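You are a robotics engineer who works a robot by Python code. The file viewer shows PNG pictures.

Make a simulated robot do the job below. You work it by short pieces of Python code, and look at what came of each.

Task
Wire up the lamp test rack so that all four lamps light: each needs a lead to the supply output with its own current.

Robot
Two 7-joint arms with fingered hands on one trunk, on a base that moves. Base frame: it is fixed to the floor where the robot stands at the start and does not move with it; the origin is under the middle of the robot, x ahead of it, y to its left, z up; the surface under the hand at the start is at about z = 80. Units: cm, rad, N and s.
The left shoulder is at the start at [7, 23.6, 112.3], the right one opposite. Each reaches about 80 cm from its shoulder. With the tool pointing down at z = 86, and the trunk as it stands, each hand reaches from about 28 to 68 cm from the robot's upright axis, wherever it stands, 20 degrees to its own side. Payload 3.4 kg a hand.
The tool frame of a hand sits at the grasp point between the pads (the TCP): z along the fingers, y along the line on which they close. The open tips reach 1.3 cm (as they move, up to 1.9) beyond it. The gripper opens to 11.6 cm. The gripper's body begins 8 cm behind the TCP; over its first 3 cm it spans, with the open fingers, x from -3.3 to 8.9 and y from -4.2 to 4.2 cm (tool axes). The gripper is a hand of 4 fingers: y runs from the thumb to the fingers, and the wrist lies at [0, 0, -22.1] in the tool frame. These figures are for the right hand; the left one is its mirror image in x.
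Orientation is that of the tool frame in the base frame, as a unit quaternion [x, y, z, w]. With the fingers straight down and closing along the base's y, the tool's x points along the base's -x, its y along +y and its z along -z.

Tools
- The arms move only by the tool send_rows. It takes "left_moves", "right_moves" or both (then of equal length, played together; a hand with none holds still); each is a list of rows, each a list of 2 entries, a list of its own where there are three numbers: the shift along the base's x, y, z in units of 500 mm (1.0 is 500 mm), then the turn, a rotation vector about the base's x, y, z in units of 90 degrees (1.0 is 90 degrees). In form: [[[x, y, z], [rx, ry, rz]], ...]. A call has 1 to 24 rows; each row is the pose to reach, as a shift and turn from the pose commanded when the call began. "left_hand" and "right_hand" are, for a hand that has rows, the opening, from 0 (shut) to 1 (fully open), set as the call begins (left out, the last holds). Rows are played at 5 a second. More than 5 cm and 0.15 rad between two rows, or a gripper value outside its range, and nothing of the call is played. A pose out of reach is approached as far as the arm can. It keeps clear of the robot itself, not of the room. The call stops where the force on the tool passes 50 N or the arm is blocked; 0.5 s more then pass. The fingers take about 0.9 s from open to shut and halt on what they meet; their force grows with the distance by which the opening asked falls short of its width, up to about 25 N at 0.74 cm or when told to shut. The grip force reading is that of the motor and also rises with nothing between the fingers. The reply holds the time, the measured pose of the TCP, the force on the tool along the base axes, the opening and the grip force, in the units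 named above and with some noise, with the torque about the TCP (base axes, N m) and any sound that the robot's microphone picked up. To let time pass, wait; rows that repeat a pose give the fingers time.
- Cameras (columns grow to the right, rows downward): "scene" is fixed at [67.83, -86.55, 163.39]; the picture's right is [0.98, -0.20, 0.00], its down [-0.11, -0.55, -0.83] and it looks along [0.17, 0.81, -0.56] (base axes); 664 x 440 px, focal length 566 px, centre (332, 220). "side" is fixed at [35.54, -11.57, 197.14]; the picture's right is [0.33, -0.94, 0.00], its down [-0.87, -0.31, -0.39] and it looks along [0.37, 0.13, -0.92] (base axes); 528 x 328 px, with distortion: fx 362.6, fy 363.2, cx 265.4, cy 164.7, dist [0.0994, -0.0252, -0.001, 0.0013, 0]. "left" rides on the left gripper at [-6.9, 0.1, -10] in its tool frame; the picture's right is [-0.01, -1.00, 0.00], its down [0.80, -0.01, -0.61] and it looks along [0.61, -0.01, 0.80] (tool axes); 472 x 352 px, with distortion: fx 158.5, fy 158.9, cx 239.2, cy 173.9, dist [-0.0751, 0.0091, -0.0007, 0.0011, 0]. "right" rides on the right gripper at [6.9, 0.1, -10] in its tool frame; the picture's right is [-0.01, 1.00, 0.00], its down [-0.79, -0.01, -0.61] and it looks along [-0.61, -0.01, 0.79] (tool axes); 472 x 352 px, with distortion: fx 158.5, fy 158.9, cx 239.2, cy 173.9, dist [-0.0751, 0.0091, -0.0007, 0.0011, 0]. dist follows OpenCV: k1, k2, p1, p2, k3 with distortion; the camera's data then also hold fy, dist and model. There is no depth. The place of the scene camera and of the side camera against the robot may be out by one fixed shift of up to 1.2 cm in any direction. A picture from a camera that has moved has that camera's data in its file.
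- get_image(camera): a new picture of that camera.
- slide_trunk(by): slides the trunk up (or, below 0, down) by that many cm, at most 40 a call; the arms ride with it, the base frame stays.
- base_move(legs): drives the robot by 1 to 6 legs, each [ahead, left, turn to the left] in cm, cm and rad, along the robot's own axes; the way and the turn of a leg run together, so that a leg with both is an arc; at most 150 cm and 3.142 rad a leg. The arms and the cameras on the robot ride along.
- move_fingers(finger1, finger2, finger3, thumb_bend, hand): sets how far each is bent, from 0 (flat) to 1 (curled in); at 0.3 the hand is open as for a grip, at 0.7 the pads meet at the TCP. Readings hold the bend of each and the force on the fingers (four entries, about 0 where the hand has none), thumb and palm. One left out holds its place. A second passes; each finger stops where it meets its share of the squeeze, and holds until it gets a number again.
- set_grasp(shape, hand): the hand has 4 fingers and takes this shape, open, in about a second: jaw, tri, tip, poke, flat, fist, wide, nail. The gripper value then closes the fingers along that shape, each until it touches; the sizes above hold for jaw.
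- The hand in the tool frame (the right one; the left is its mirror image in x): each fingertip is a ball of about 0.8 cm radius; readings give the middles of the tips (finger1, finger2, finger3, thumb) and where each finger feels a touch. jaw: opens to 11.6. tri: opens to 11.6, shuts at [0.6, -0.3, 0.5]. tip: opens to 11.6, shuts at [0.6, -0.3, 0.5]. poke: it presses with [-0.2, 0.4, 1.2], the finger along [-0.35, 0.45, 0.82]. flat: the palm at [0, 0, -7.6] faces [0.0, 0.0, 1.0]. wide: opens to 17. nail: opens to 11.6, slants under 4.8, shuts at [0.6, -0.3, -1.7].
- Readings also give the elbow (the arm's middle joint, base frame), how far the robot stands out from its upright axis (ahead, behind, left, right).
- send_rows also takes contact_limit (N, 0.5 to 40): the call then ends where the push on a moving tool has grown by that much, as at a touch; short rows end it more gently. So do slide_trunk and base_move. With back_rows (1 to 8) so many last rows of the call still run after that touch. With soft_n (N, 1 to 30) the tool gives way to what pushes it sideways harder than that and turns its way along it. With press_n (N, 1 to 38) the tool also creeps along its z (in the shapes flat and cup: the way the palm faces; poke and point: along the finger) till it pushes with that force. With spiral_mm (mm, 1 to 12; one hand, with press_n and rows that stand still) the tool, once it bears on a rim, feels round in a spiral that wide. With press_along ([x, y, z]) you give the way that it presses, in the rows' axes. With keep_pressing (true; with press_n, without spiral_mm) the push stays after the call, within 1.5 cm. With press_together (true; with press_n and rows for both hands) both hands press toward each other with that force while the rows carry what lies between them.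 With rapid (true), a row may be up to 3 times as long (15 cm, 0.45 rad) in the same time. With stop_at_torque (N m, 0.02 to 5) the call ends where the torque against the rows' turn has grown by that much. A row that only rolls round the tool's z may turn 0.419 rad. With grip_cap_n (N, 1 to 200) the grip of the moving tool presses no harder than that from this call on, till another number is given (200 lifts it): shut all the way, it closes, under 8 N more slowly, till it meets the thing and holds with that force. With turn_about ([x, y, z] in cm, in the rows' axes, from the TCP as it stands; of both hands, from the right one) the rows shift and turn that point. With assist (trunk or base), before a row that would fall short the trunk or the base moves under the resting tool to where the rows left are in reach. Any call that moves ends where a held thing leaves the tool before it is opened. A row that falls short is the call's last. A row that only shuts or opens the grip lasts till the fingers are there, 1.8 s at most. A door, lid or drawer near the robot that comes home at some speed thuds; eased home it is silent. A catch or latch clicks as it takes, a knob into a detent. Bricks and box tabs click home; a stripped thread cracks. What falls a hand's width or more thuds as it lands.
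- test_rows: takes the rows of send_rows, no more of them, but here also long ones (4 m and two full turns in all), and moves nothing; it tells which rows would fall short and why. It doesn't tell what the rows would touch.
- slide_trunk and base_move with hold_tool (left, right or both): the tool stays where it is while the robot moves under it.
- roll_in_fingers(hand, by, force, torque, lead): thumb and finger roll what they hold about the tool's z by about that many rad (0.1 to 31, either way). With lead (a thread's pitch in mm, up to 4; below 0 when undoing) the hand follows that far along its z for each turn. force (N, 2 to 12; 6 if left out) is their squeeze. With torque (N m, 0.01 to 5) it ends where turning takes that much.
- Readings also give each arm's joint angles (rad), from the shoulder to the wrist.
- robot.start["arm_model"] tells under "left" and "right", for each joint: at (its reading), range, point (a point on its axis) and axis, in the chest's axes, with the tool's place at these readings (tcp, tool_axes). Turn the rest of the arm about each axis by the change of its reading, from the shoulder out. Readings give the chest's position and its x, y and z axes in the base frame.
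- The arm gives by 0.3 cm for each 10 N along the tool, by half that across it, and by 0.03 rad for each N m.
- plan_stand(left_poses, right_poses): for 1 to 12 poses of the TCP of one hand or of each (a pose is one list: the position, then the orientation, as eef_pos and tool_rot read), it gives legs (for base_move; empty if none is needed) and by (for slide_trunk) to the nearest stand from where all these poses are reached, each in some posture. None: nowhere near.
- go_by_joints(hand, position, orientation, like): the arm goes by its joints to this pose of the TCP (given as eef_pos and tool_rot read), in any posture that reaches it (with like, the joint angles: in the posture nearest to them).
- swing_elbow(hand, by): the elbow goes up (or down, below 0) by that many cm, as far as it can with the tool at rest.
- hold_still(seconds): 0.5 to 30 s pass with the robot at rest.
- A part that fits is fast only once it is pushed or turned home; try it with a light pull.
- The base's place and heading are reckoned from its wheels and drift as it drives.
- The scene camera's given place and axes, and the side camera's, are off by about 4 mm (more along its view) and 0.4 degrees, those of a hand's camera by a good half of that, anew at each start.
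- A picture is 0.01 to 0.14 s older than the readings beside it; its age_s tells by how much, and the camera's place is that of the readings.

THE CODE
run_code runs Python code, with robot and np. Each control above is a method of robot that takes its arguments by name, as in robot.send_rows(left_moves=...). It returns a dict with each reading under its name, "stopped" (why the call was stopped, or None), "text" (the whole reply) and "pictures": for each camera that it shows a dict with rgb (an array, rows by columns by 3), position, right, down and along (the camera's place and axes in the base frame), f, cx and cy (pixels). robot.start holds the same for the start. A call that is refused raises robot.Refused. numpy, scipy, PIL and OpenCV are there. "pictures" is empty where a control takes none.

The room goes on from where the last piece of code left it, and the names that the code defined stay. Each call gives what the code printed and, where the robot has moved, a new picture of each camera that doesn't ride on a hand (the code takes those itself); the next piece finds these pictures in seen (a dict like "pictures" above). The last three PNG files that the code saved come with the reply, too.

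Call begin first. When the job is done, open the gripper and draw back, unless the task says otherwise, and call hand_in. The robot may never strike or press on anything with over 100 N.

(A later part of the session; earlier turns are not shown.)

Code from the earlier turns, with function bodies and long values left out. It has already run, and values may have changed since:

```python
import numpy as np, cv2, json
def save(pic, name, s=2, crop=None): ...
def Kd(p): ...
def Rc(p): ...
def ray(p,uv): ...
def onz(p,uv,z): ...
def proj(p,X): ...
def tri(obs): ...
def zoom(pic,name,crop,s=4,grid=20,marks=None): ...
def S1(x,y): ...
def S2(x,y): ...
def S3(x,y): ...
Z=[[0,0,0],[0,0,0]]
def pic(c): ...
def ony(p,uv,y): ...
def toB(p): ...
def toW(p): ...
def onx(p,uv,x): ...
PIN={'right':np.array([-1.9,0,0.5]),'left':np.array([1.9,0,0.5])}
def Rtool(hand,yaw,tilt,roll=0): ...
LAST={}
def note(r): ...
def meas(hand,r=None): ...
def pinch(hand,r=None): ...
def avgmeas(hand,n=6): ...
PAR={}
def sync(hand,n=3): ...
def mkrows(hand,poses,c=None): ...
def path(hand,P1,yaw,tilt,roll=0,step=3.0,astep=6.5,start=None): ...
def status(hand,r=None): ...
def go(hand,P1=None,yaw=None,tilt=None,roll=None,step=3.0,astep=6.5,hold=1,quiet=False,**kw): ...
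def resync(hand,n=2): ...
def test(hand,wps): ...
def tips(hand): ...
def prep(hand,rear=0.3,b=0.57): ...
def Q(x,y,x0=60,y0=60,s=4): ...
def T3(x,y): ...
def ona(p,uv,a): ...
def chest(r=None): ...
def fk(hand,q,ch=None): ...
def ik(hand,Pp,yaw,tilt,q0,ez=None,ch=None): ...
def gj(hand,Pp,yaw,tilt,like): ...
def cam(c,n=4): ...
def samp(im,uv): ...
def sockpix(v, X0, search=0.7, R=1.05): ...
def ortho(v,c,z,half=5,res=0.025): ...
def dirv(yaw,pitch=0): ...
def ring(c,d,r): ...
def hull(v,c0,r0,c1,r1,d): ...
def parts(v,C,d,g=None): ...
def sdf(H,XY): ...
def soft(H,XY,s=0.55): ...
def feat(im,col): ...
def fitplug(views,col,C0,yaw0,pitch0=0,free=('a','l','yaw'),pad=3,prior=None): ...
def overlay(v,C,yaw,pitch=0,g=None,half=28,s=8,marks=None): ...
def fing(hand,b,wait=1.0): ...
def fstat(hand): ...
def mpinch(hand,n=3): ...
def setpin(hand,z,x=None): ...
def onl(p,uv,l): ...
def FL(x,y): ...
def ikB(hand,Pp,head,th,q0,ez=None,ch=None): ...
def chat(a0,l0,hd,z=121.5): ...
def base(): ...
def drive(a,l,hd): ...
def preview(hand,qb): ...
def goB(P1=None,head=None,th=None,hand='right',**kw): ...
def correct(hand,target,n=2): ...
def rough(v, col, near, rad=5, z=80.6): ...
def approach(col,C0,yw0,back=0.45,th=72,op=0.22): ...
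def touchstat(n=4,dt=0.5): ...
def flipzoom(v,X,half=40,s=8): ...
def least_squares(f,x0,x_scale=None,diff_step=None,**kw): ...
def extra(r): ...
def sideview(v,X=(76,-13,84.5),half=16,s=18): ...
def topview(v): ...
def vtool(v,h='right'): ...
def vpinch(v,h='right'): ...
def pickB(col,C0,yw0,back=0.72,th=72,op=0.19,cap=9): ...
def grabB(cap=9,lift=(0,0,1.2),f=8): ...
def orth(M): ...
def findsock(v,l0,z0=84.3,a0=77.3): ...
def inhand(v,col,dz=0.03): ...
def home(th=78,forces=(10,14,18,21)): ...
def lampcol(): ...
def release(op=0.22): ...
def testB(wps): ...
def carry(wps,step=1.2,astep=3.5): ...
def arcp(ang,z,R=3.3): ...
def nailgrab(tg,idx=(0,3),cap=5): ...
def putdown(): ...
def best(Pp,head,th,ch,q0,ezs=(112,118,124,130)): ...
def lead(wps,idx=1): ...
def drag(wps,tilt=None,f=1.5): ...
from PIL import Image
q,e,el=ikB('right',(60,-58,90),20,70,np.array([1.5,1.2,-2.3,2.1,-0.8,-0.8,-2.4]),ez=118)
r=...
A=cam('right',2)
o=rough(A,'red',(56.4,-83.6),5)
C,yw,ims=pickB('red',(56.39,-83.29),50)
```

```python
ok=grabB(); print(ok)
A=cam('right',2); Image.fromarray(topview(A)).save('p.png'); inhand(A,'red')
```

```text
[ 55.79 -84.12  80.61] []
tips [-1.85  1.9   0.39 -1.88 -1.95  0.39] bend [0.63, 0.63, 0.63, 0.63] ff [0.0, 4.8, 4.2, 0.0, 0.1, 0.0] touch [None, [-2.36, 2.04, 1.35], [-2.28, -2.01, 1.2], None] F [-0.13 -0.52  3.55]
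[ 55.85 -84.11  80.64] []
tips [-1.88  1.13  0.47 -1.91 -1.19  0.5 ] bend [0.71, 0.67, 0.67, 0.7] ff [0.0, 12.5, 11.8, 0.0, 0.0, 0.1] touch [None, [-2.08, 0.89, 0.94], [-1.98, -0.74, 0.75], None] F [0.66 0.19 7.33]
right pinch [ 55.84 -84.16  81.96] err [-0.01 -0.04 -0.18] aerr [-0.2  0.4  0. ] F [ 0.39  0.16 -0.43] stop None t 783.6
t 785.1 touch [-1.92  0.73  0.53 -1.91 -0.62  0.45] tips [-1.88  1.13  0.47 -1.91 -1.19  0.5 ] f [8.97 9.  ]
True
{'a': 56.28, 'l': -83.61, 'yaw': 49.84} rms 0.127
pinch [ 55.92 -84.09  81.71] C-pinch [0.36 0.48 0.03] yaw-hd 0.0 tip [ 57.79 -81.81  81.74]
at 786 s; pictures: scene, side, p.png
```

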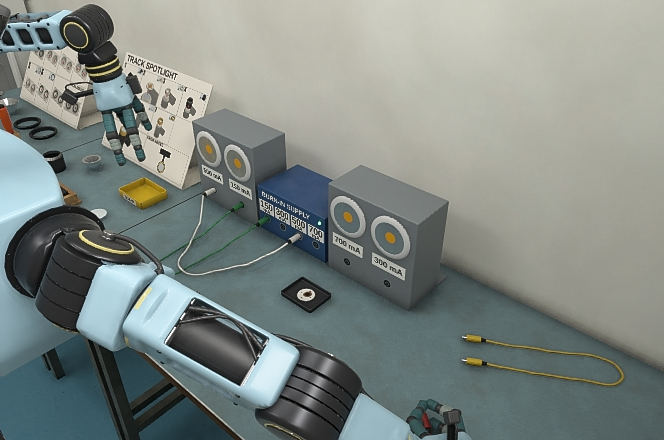

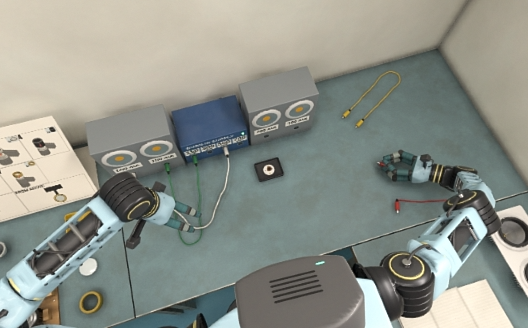

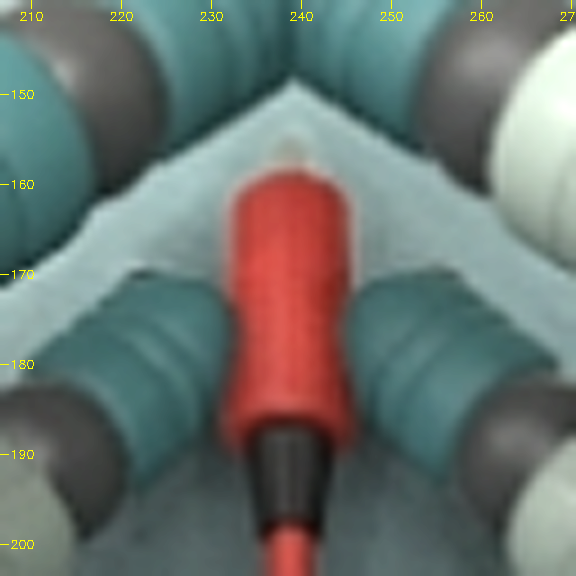

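```python
ok=carry([((58,-78,84.5),40),((60,-68,85),26),((61,-57,85.5),10),((63,-49.5,85),0),((68.8,-48.2,84.6),0)]); print(ok)
if ok:
    A=cam('right',2); X,s=findsock(A,-48.2); C,yw,tip=inhand(A,'red'); save(A,'a.png',2)
```

```text
(58, -78, 84.5) 40 touch [[-1.96, 0.69, 0.49], [-1.86, -0.62, 0.46]] F [-0.1  0.2  0.4] q [1.168, 1.435, -2.136, 1.365, -2.519, -0.915, -0.983]
(60, -68, 85) 26 touch [[-1.86, 0.67, 0.55], [-1.83, -0.66, 0.4]] F [-0.02  0.64 -0.6 ] q [1.065, 1.454, -2.004, 1.852, -1.731, -0.555, -1.763]
(61, -57, 85.5) 10 touch [[-1.98, 0.76, 0.48], [-1.9, -0.58, 0.46]] F [-0.24 -0.32 -0.5 ] q [1.019, 1.127, -1.991, 2.091, -0.775, -1.004, -2.623]
(63, -49.5, 85) 0 touch [[-1.83, 0.71, 0.5], [-1.98, -0.57, 0.61]] F [ 0.2  0.1 -0.2] q [0.958, 0.749, -1.897, 1.965, -0.522, -1.347, -2.752]
(68.8, -48.2, 84.6) 0 touch [[-1.84, 0.75, 0.42], [-1.96, -0.52, 0.52]] F [ 0.1  0.3 -0.7] q [0.998, 0.646, -1.841, 1.768, -0.44, -1.223, -2.756]
True
socket [242.14 118.49] [ 77.3  -48.58  84.36] 0.04
{'a': 69.33, 'l': -48.21, 'yaw': 1.57} rms 0.162
pinch [ 68.74 -48.22  84.28] C-pinch [0.59 0.01 0.03] yaw-hd 1.5 tip [ 71.68 -48.15  84.31]
at 798 s; pictures: scene, side, a.png
```

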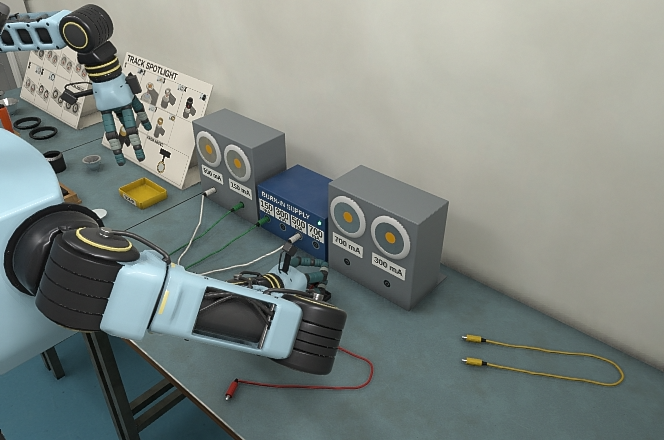

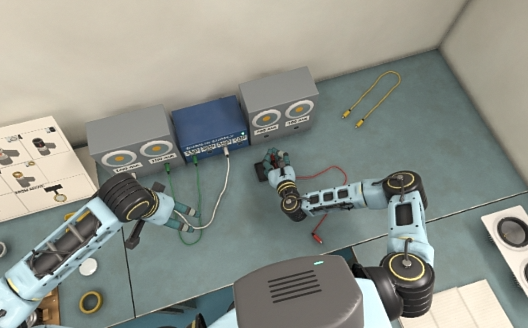

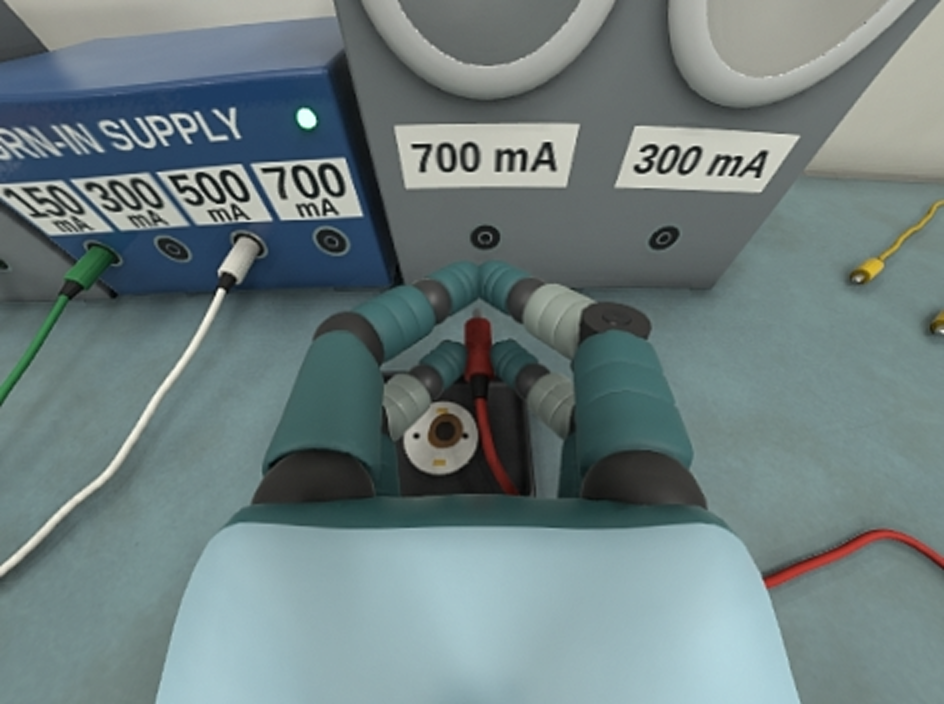

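```python
V0=A
goB(PAR['right'][0]+[2.4,-0.4,0.15],-1.0,72,step=0.6,hold=3)
V1=cam('right',3); X1,s=findsock(V1,-48.5,84.45,77.15); C,yw,tip=inhand(V1,'red')
goB(PAR['right'][0]+[2.0,X1[1]-tip[1],0],step=0.5,hold=3)
V2=cam('right',3); X2,s=findsock(V2,-48.5,84.45,77.15); C,yw,tip=inhand(V2,'red')
Image.fromarray(zoom(V2,None,(199,120,279,200),9,10)).save('p.png')
```

```text
right pinch [ 71.25 -48.62  84.46] err [ 0.06 -0.01 -0.29] aerr [-0.1  0.5 -0.1] F [0.16 0.16 0.14] stop None t 799.9
socket [238.34 128.55] [ 77.15 -48.56  85.13] 0.25
{'a': 71.86, 'l': -48.52, 'yaw': 0.32} rms 0.157
pinch [ 71.26 -48.51  84.34] C-pinch [ 0.6  -0.    0.03] yaw-hd 1.3 tip [ 74.21 -48.51  84.37]
right pinch [ 73.16 -48.68  84.88] err [-0.03 -0.02  0.13] aerr [-0.2  0.2  0.1] F [0.14 0.05 0.03] stop None t 801.6
socket [238.78 151.02] [ 77.15 -48.65  84.25] 0.32
{'a': 73.83, 'l': -48.61, 'yaw': 0.27} rms 0.157
pinch [ 73.24 -48.6   84.73] C-pinch [ 0.59 -0.01  0.03] yaw-hd 1.2 tip [ 76.18 -48.6   84.76]
at 802 s; pictures: scene, side, p.png
```

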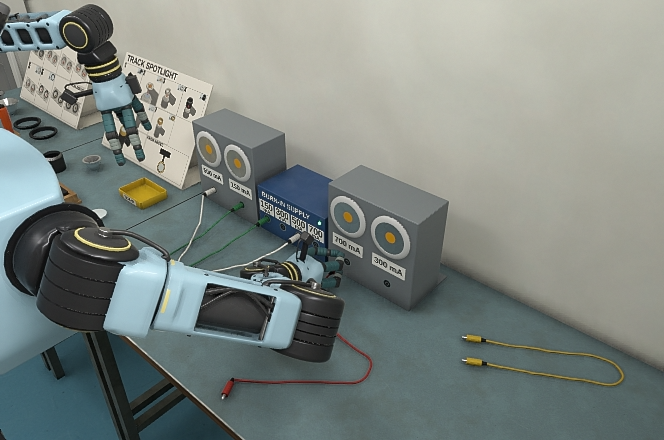

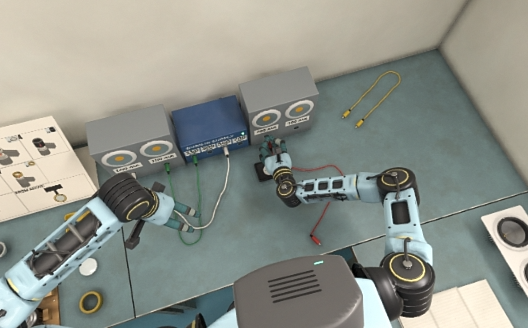

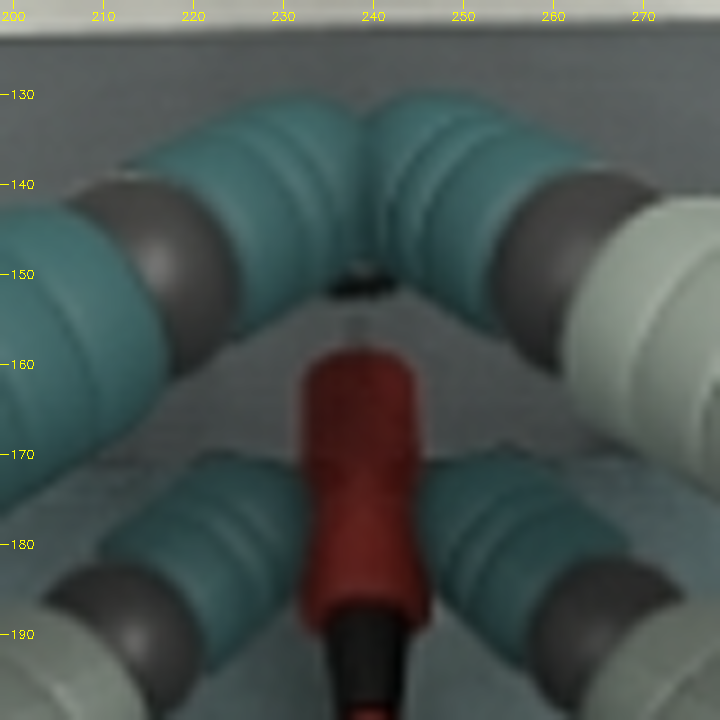

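```python
def avgpinch(n=5):
    ps=[];vs=[]
    for i in range(n):
        r=note(robot.hold_still(seconds=0.5)); ps.append(pinch('right')); vs.append(vpinch(cam('right',1)))
    print('read',np.mean(ps,0).round(2),np.std(ps,0).round(2),'cam',np.mean(vs,0).round(2),np.std(vs,0).round(2),'cmd',PAR['right'][0].round(2)); return np.mean(ps,0),np.mean(vs,0)
pm,vm=avgpinch()
print(proj(V2,np.array([[77.15,-48.6,84.46],[77.15,-48.6,83.86],[77.15,-48.6,80.0]])))
print(proj(V0,np.array([[77.15,-48.6,84.46],[77.15,-48.6,83.86],[77.15,-48.6,80.0]])))
Image.fromarray(zoom(V0,None,(190,85,290,160),9,10)).save('p.png')
```

```text
read [ 73.15 -48.68  84.87] [0. 0. 0.] cam [ 73.23 -48.61  84.72] [0. 0. 0.] cmd [ 73.2  -48.65  84.75]
[[238.29 149.66]
 [238.36 153.59]
 [238.71 174.26]]
[[242.29 118.56]
 [242.25 122.8 ]
 [242.02 145.73]]
at 804 s; pictures: scene, side, p.png
```

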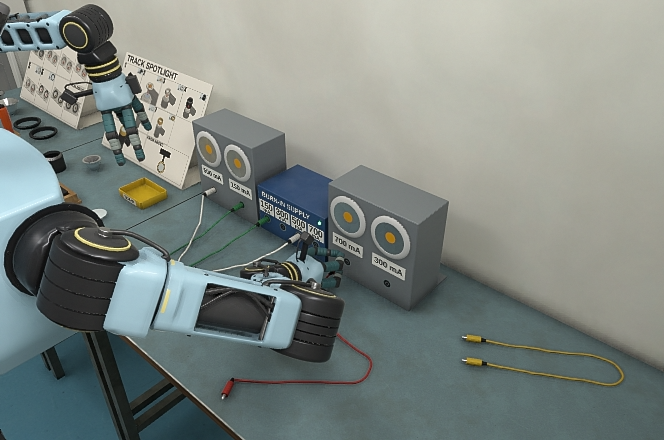

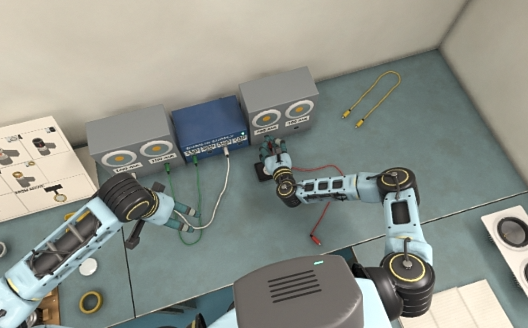

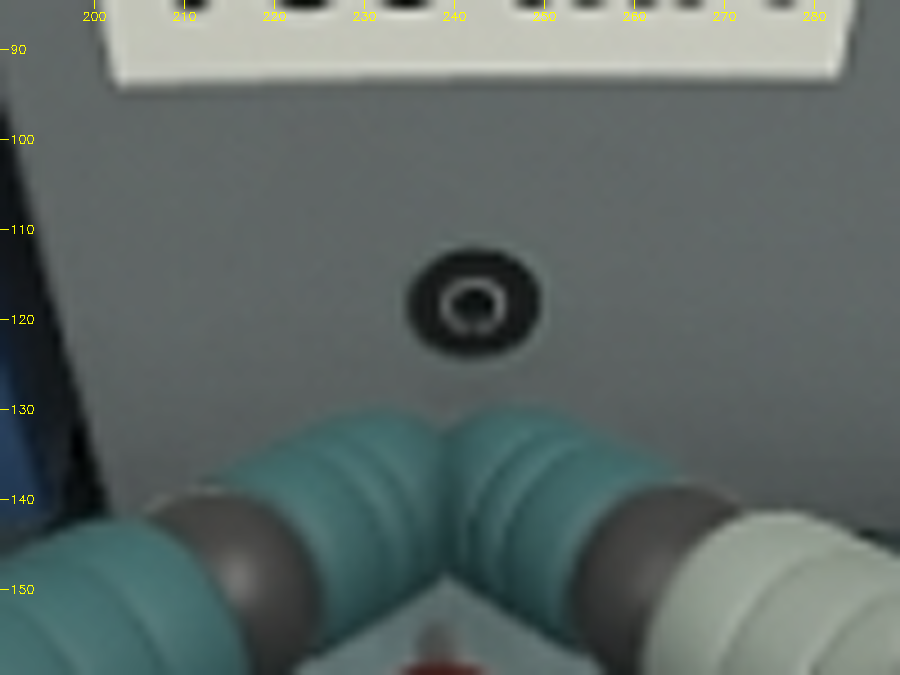

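```python
goB(PAR['right'][0]+[0.7,-0.02,-0.1],step=0.2,hold=3)
V3=cam('right',3); inhand(V3,'red'); Image.fromarray(topview(V3)).save('p.png')
```

```text
right pinch [ 73.83 -48.61  84.65] err [-0.07  0.07 -0.  ] aerr [-0.2  0.2 -0. ] F [-0.17 -0.12 -0.1 ] stop None t 805.6
{'a': 74.55, 'l': -48.75, 'yaw': 0.28} rms 0.16
pinch [ 73.96 -48.74  84.57] C-pinch [ 0.59 -0.01  0.03] yaw-hd 1.3 tip [ 76.9  -48.74  84.6 ]
at 806 s; pictures: scene, side, p.png
```

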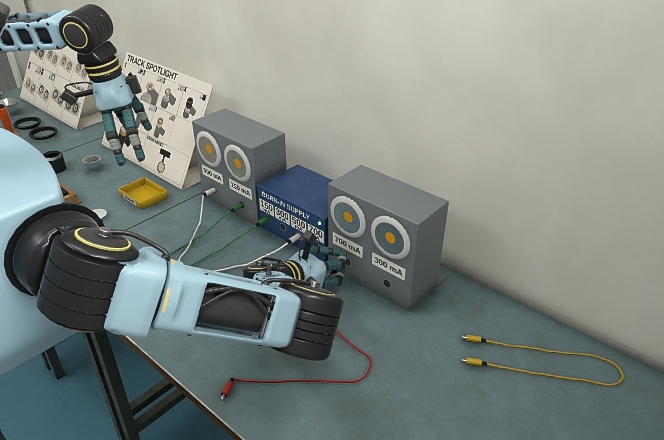

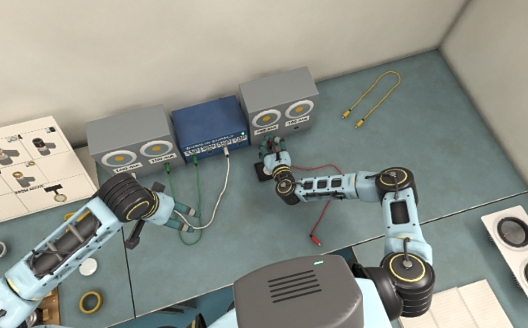

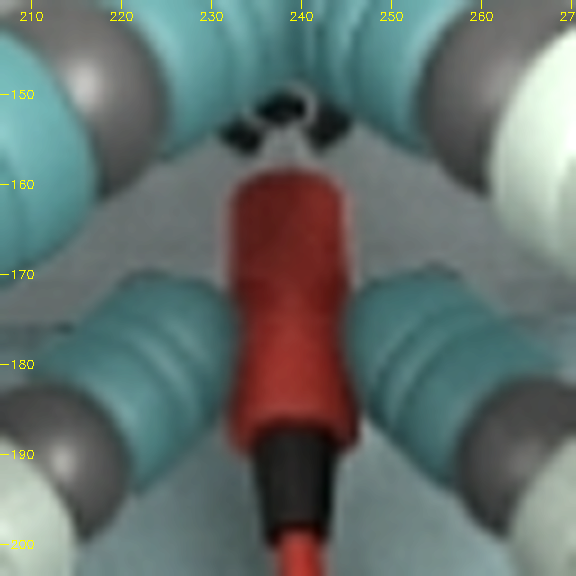

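```python
r=goB(PAR['right'][0]+[1.1,0.03,0],step=0.1,hold=2,contact_limit=5); fstat('right')
V4=cam('right',2); inhand(V4,'red'); Image.fromarray(topview(V4)).save('p.png')
```

```text
right pinch [ 74.78 -48.57  84.76] err [-0.19  0.08  0.11] aerr [-0.3  0.7 -0. ] F [-4.86 -0.25 -0.51] stop stopped in row 14 (right hand): the force on the tool changed by as much as was asked; the commanded pose now lies on the row's line, as far along as the tool got t 809.2
['time_s: 809.2', "right joints allow a turn about the tool's z of: [5.236, -0.698]", "stopped in row 14 (right hand): the force on the tool changed by as much as was asked; the commanded pose now lies on the row's line, as far along as the tool got"]
tips [-1.88  1.13  0.47 -1.96 -1.01  0.53] bend [0.71, 0.67, 0.68, 0.7] ff [0.0, 10.0, 10.1, 0.1, 0.0, 0.0] touch [None, [-1.89, 0.68, 0.52], [-1.89, -0.67, 0.51], None] F [-1.79  0.02 -0.11]
{'a': 75.33, 'l': -48.69, 'yaw': 0.83} rms 0.162
pinch [ 74.76 -48.69  84.41] C-pinch [ 0.57 -0.    0.03] yaw-hd 1.8 tip [ 77.68 -48.65  84.44]
at 810 s; pictures: scene, side, p.png
```

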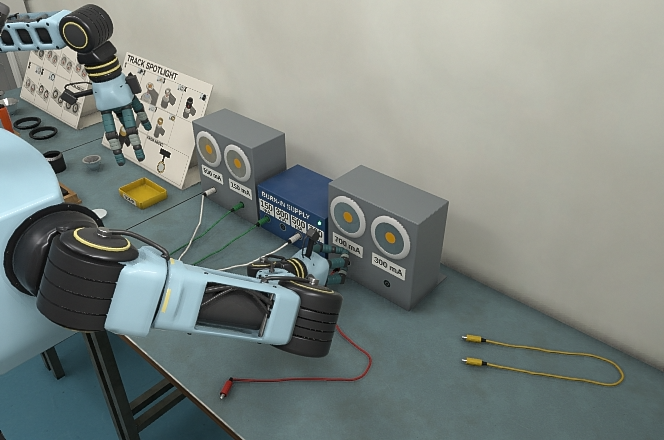

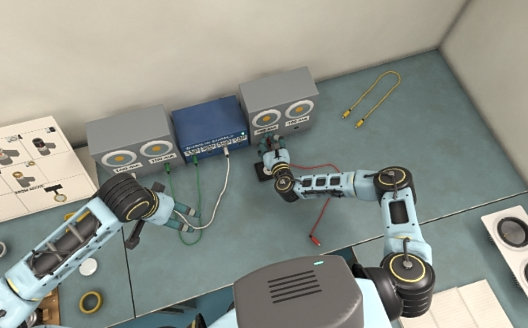

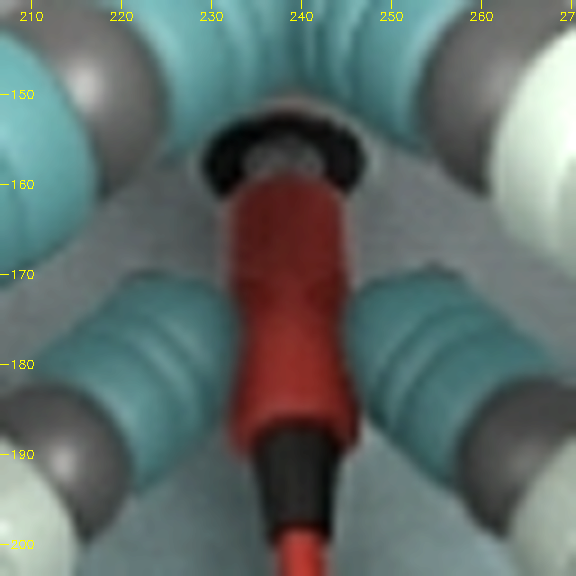

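```python
sn=home(); print(sn)
V5=cam('right',2); Image.fromarray(topview(V5)).save('p.png')
```

```text
right pinch [ 74.8  -48.75  84.73] err [-0.08 -0.18 -0.02] aerr [-0.  -0.   0.1] F [-2.82  0.25 -1.5 ] stop None t 811.9
tips [-1.88  1.13  0.47 -1.96 -1.01  0.53] bend [0.71, 0.67, 0.68, 0.7] ff [0.1, 9.9, 10.1, 0.1, 0.0, 0.0] touch [None, [-1.95, 0.68, 0.53], [-1.9, -0.64, 0.49], None] F [-2.82  0.25 -1.5 ]
10 [ 75.05 -48.68  84.67] []
tips [-1.88  1.13  0.47 -1.96 -1.01  0.53] bend [0.71, 0.67, 0.68, 0.7] ff [0.1, 11.4, 11.5, 0.0, 0.0, 0.1] touch [None, [-1.89, 0.71, 0.42], [-1.9, -0.59, 0.49], None] F [-6.87 -0.18 -1.17]
14 [ 75.64 -48.62  84.64] ['heard: snap']
tips [-1.88  1.13  0.47 -1.8  -1.07  0.42] bend [0.71, 0.67, 0.68, 0.7] ff [0.1, 11.6, 11.5, 0.0, 0.1, 0.0] touch [None, [-1.91, 0.79, 0.49], [-1.93, -0.58, 0.44], None] F [-10.66   0.34  -0.83]
True
at 817 s; pictures: scene, side, p.png
```

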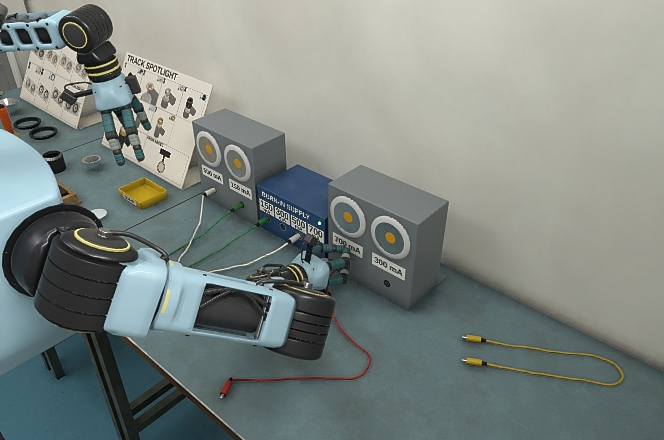

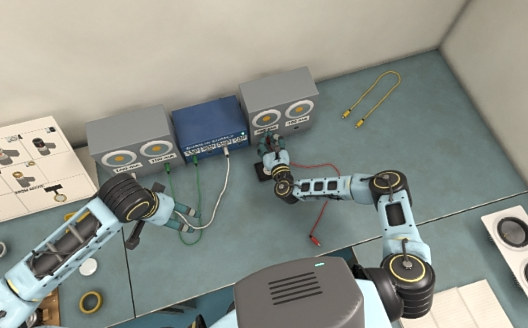

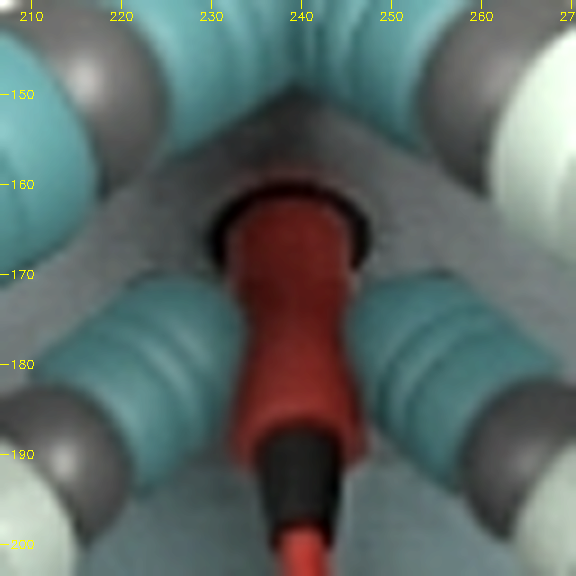

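```python
release()
goB(PAR['right'][0]+[-3,0,4],step=1.2,hold=1)
A=cam('right',2); save(A,'a.png',2); D=cam('side',2); S=cam('scene',2)
Image.fromarray(np.hstack([ortho(D,(57,-58),80.3,26,0.08),ortho(S,(57,-58),80.3,26,0.08)])).save('o.png')
print(rough(S,'red',(42,-57),6),rough(D,'red',(42,-57),6)); print(LAST['r']['right_joint angles'])
```

```text
unload [-4.91  0.13 -1.34] []
right pinch [ 73.34 -48.54  85.52] err [-0.11  0.12 -0.25] aerr [ 0.2  0.3 -0. ] F [-0.15  0.18 -0.01] stop None t 821.9
right pinch [ 70.37 -48.9   89.87] err [ 0.02 -0.34  0.35] aerr [-0.2 -0.  -0. ] F [0.1 1.3 0.2] stop None t 823.9
[] [(array([ 38.46, -53.  ,  80.6 ]), np.float64(9.826323213643775), 1.5575)]
[1.089, 0.716, -1.782, 1.881, -0.325, -1.213, -2.868]
at 824 s; pictures: scene, side, a.png, o.png
```

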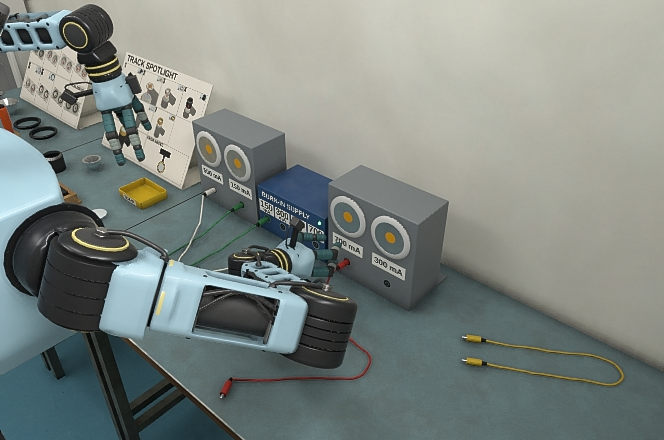

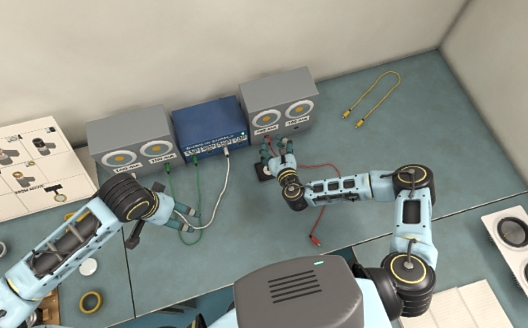

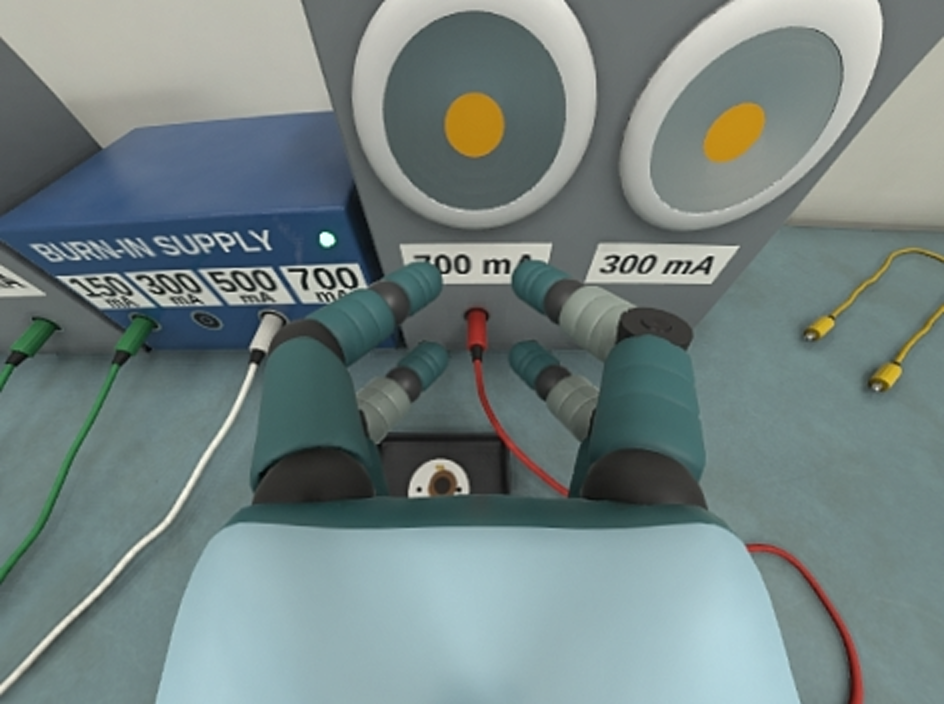

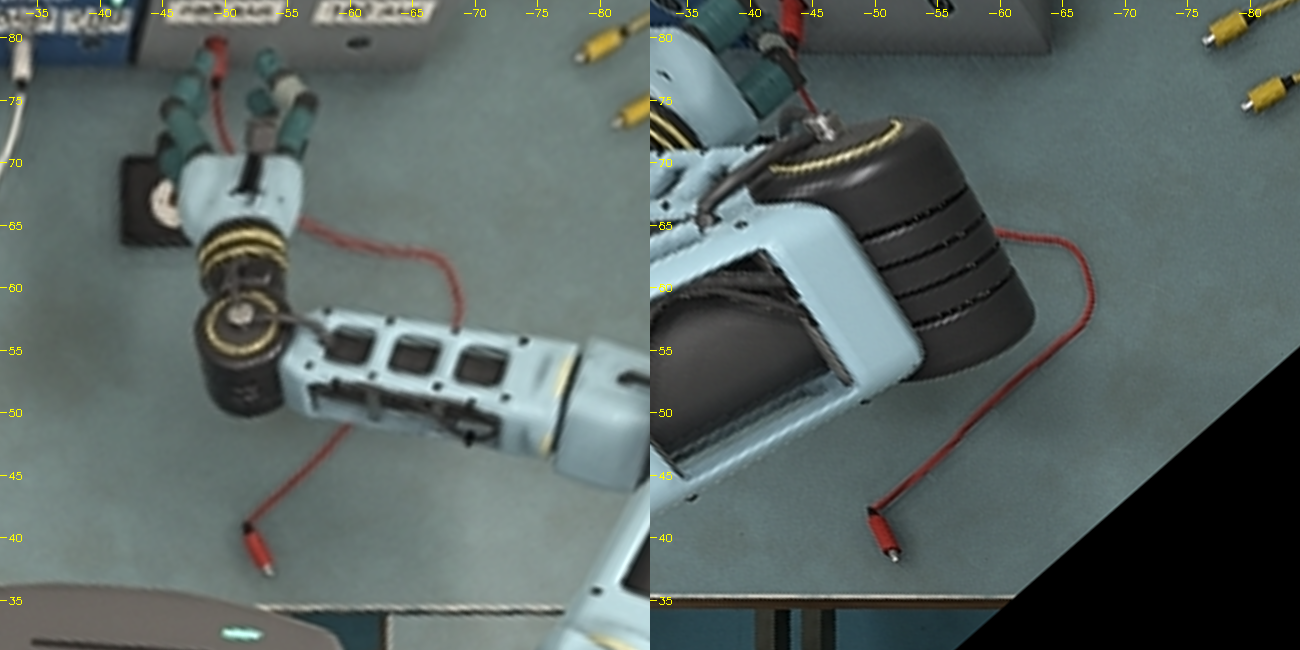

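```python
old=PIN['right'].copy(); PIN['right']=np.array([-1.9,0,-1.7])
for b in [(0,-35,0),(3,-28,0)]:
    q=np.array(LAST['r']['right_joint angles']); print(b)
    for P_,y,t in [((60,-50,92),180,-50),((52,-50,90),180,-25),((45,-51,88),190,0),((39.5,-51.7,81),205,0),((42,-45,82),130,0),((44,-41,82),70,0),((54,-37,81),20,0)]:
        q,e,el=ik('right',P_,y,t,q,ez=120,ch=chat(*b)); print('  ',P_,y,q.round(2),e,el.round(0))
PIN['right']=old
```

```text
(0, -35, 0)
   (60, -50, 92) 180 [ 1.67  0.58 -2.17  1.7   0.51 -0.88 -2.95] 0.01 [ 31. -72. 122.]
   (52, -50, 90) 180 [ 1.98  0.39 -2.52  1.84  1.07 -0.69 -2.95] 2.54 [ 31. -68. 130.]
   (45, -51, 88) 190 [ 1.94  0.37 -2.52  2.04  1.17 -0.75 -2.95] 10.81 [ 32. -67. 129.]
   (39.5, -51.7, 81) 205 [ 1.73  0.35 -2.52  2.07  0.88 -0.82 -2.95] 10.69 [ 33. -66. 123.]
   (42, -45, 82) 130 [ 1.57  0.46 -2.19  1.67  1.51 -0.96 -2.61] 0.0 [ 32. -69. 120.]
   (44, -41, 82) 70 [ 1.57  0.34 -2.19  1.61  1.55 -0.96 -1.52] 0.0 [ 33. -66. 120.]
   (54, -37, 81) 20 [ 1.59 -0.13 -2.52  0.94  2.27 -0.87 -1.12] 0.0 [ 34. -54. 120.]
(3, -28, 0)
   (60, -50, 92) 180 [ 1.74  0.82 -2.27  1.87  0.4  -0.82 -2.95] 0.01 [ 30. -70. 123.]
   (52, -50, 90) 180 [ 1.96  0.67 -2.52  2.01  0.85 -0.79 -2.95] 3.8 [ 31. -67. 128.]
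   (45, -51, 88) 190 [ 1.9   0.56 -2.52  2.16  1.04 -0.89 -2.95] 11.99 [ 33. -65. 127.]
   (39.5, -51.7, 81) 205 [ 1.66  0.53 -2.52  2.17  0.75 -0.96 -2.95] 12.52 [ 34. -64. 121.]
   (42, -45, 82) 130 [ 1.58  0.74 -2.2   1.87  1.37 -0.97 -2.65] 0.0 [ 31. -68. 120.]
   (44, -41, 82) 70 [ 1.57  0.62 -2.2   1.83  1.39 -0.97 -1.52] 0.0 [ 33. -66. 120.]
   (54, -37, 81) 20 [ 1.58  0.25 -2.28  1.32  1.79 -0.89 -0.93] 0.0 [ 37. -56. 120.]
at 824 s; pictures: none, as the robot has not moved
```

```python
goB(PAR['right'][0]+[-2,0,3],step=2,hold=0,quiet=True)
drive(1,-35,0)
test('right',[((56,-50,94),150,-45),((50,-51,94),110,-15),((44,-52,91),60,0),((39.5,-51.7,88),25,0),((39.5,-51.7,83),25,0),((42,-45,84),-50,0),((44,-41,84),-110,0),((54,-37,83),-160,0)])
```

```text
base [  0.78 -35.06  -0.59] None
{'right': (array([ 56.09, -48.36,  92.75]), np.float64(179.96121585317658), np.float64(-71.72408706101014), np.float64(0.24492016601369973)), 'left': (array([ 40.  , -16.79, 112.99]), np.float64(-39.02294907329309), np.float64(9.871965224731323), np.float64(-0.11290432892845274))}
15 right hand would fall short: row 9, 10, 11, 12, 13, 14, 15 (row 9: joint 3, 7 at its end (1 is at the shoulder); short by 1.3 cm and 2.461 rad; another posture of the arm reaches the last pose; with assist the robot looks for a place from which the rows are in reach)
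right fingertips at the last pose, as now bent (base frame): [[69.1, 5.1, 83.0], [67.1, 1.8, 83.0], [63.6, 4.1, 83.1], [65.7, 7.3, 83.1]]
at 828 s; pictures: scene, side
```

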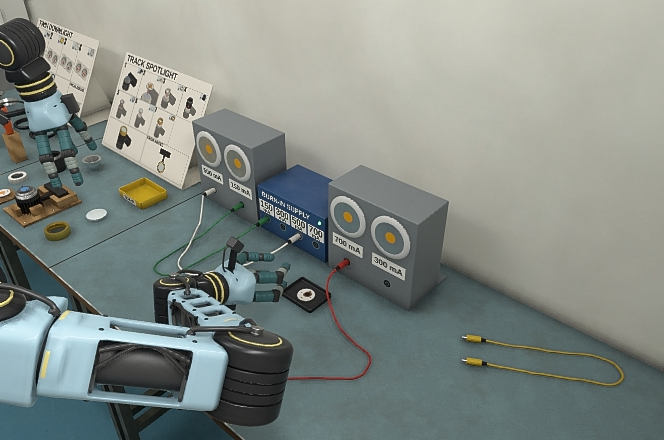

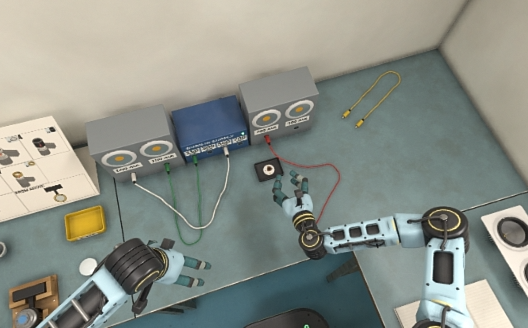

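```python
for p,y,t in [((56,-50,94),150,-45),((50,-51,94),110,-15),((44,-52,91),60,0)]:
    r=go('right',p,y,t,0,hold=0); print(r['right_joint angles'],toB(r['right_elbow']))
    if r['stopped']: break
note(robot.set_grasp(shape='nail',hand='right')); note(robot.send_rows(right_moves=[Z]*5,right_hand=0.2))
resync('right'); setpin('right',-1.7,1.9)
go('right',(39.5,-51.7,86.5),25,0,0,hold=2)
test('right',[((39.5,-51.7,81),25,0),((42,-45,82.3),-50,0),((44,-41,82.3),-110,0),((54,-37,81),-150,0)])
A=cam('right',2); print(rough(A,'red',(39.5,-51.7),5)); save(A,'a.png',2)
```

```text
right pinch [ 55.84 -50.09  93.94] err [-0.16 -0.09 -0.06] aerr [-0.  -0.1  0.1] F [ 0.02 -0.14 -0.9 ] stop None t 830.4
[1.388, 0.552, -1.681, 1.82, 0.604, -1.621, -2.862] [ 31.66 -70.5  116.87]
right pinch [ 50.07 -50.87  94.16] err [0.06 0.14 0.18] aerr [-0.5 -0.3 -0.1] F [ 0.66 -0.12  0.  ] stop None t 833.1
[1.312, 0.609, -1.407, 1.693, 1.15, -1.778, -2.463] [ 30.7  -71.9  116.03]
right pinch [ 44.09 -51.94  91.08] err [0.09 0.06 0.08] aerr [-0.1 -0.  -0.1] F [-0.6  1.2 -0.9] stop None t 835.8
[1.073, 0.888, -1.258, 1.979, 1.255, -1.614, -1.592] [ 24.96 -78.24 113.55]
right pinch [ 39.39 -51.68  86.55] err [-0.11  0.02  0.05] aerr [ 0.2  0.1 -0.2] F [ 0.28  0.11 -0.64] stop None t 842.0
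8 every row is in reach
right fingertips at the last pose, as now bent (base frame): [[67.2, 2.1, 81.1], [65.7, -1.4, 81.0], [62.0, 0.2, 81.0], [63.6, 3.6, 81.1]]
[(array([ 38.95, -52.87,  80.6 ]), np.float64(27.0986630366655), 3.0600000000000005)]
at 842 s; pictures: scene, side, a.png
```

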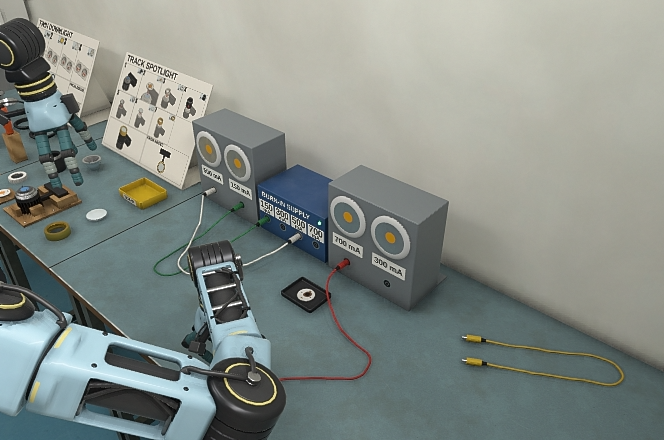

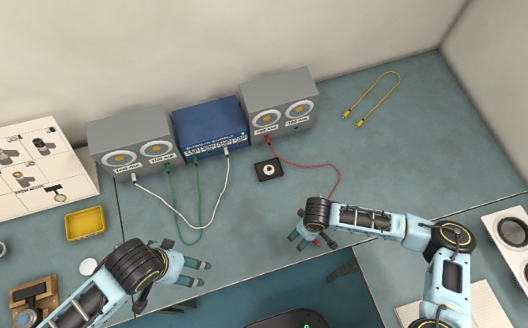

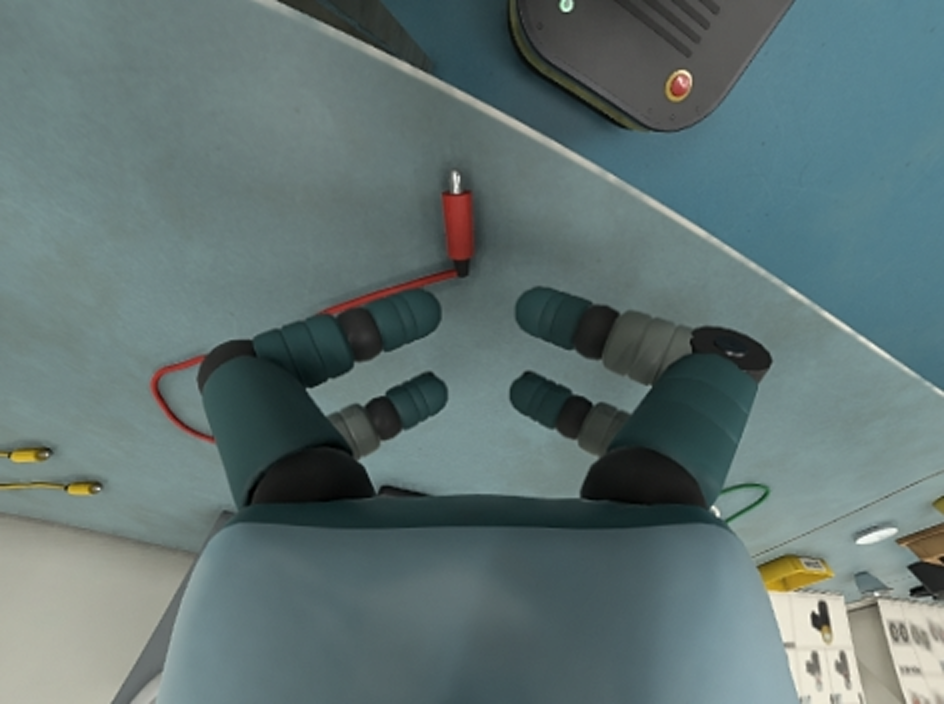

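```python
C,yw,pt,q=fitplug([A],'red',(38.95,-52.87,80.55),207)
tg=C-dirv(yw)*0.3; tg[2]=83.3
go('right',PAR['right'][0]+tg-vpinch(A),yw-180,0,0,step=1,hold=3)
A=cam('right',2); C,yw2,pt,q=fitplug([A],'red',C,yw)
tg=C-dirv(yw)*0.3; tg[2]=81.45
Image.fromarray(overlay(A,C,yw2,half=45,s=7,marks=[tg])).save('p.png')
nailgrab(tg)
A=cam('right',2); Image.fromarray(zoom(A,None,(180,110,300,230),6,20)).save('q.png')
```

```text
{'a': 38.95, 'l': -52.86, 'yaw': 206.43} rms 0.162
right pinch [ 39.22 -52.75  83.28] err [-0.1  -0.08 -0.08] aerr [-0.1 -0.1  0.2] F [ 0.46  0.06 -0.12] stop None t 843.6
{'a': 38.96, 'l': -52.77, 'yaw': 206.69} rms 0.201
right pinch [ 39.4  -52.67  81.74] err [-0.06 -0.05  0.08] aerr [-0.1  0.   0.2] F [-0.14  0.11 -0.41] stop None t 845.1
[0.1, 0.0, 0.0, 0.0, 0.0, 0.0]
[ 39.36 -52.79  80.88] [0.8, 0.7, 1.3, 0.1, 0.0, 0.0] [[1.84, 1.8, -0.77], [-1.8, 1.78, -0.76], [-1.84, -1.79, -0.87], None]
[ 39.36 -52.66  80.76] [ 1.95  1.23 -1.77 -1.87  0.68 -1.73 -1.91 -0.6  -1.77  1.94 -1.27 -1.8 ] [3.9, 0.0, 0.0, 0.0, 5.4, 0.0] [[1.75, 0.77, -1.74], None, None, [1.73, -0.72, -1.38]]
right pinch [ 39.37 -52.82  81.71] err [ 0.02 -0.16 -0.05] aerr [-0.  -0.1  0. ] F [-0.35 -0.08  0.06] stop None t 850.1
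[3.0, 0.0, 0.1, 0.0, 3.1, 0.0] [[1.91, 0.76, -1.71], None, None, [1.92, -0.66, -1.61]]
at 850 s; pictures: scene, side, p.png, q.png
```

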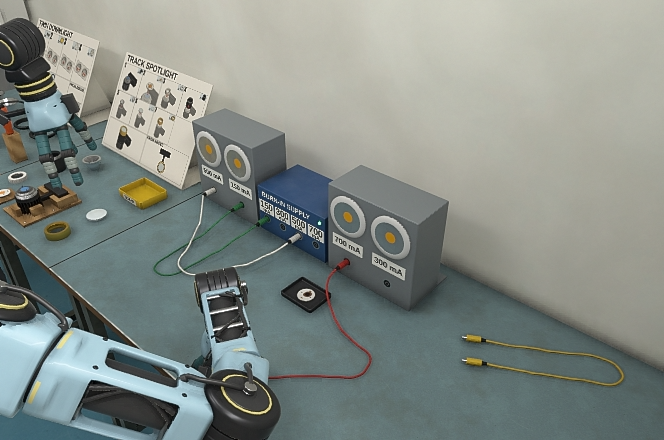

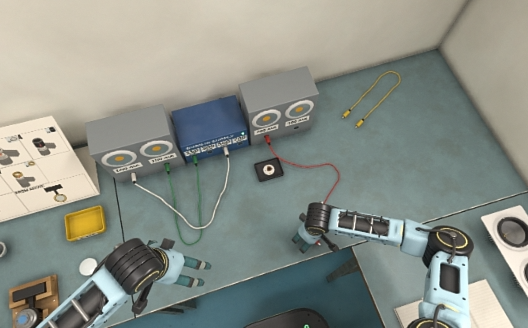

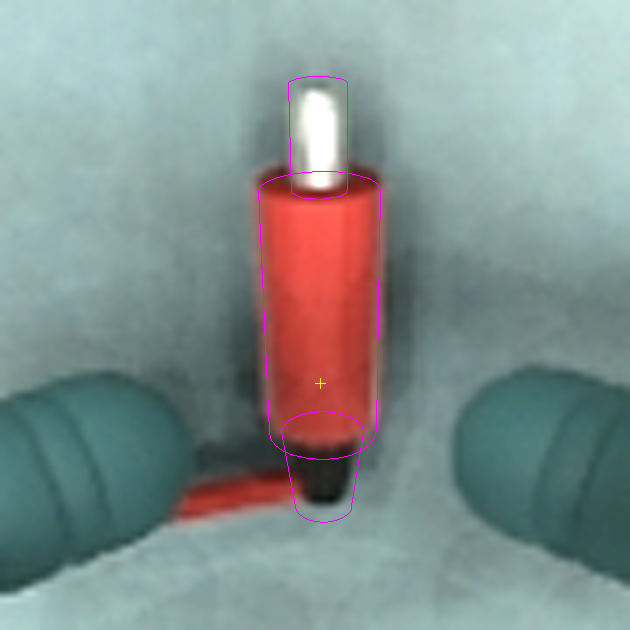

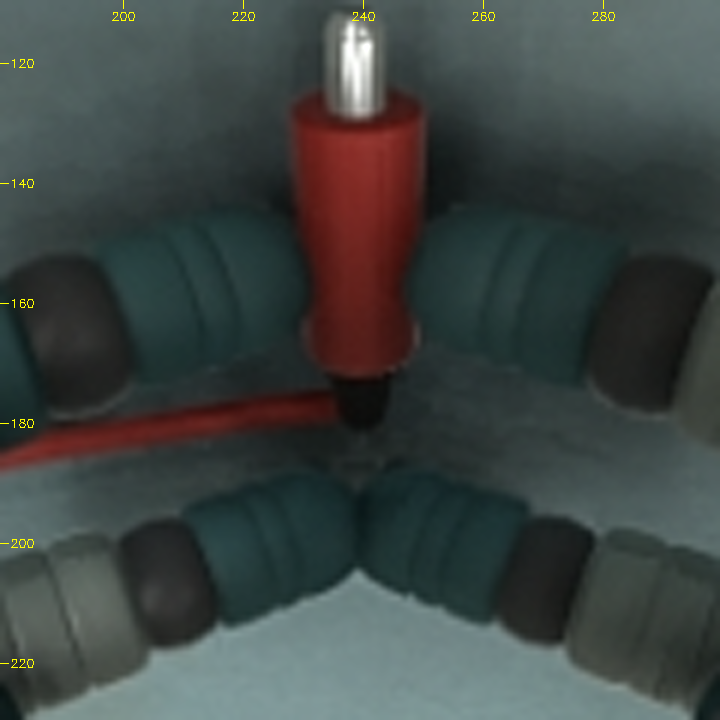

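```python
def lead2(wps,idx=0):
    for p,y,t in wps:
        r=go('right',p,y,t,0,step=1.2,astep=4,hold=0,quiet=True); tt=r.get('right_touch')
        print(p,y,t,tt,toB(r['right_ft_force']),r['right_joint angles'])
        if r['stopped'] or not tt or tt[idx] is None: return False
    return True
ok=lead2([((41,-51,83.5),15,15),((43,-46,84),-45,18),((44,-41,84),-100,18)]); print(ok)
A=cam('right',2); save(A,'a.png',2)
```

```text
(41, -51, 83.5) 15 15 [[1.86, 0.69, -1.68], None, None, [1.99, -0.67, -1.62]] [-0.78  0.96  1.1 ] [0.777, 0.873, -1.29, 2.03, 0.778, -1.304, -0.696]
(43, -46, 84) -45 18 [[1.83, 0.67, -1.54], None, None, [1.89, -0.45, -1.59]] [-0.22  0.04 -0.1 ] [0.7, 0.506, -1.171, 1.841, 0.531, -1.758, 0.305]
(44, -41, 84) -100 18 [[1.85, 0.61, -1.56], None, None, [1.94, -0.59, -1.59]] [ 0.44 -0.08 -0.4 ] [0.693, 0.171, -1.026, 1.492, 0.529, -2.018, 1.115]
True
at 859 s; pictures: scene, side, a.png
```

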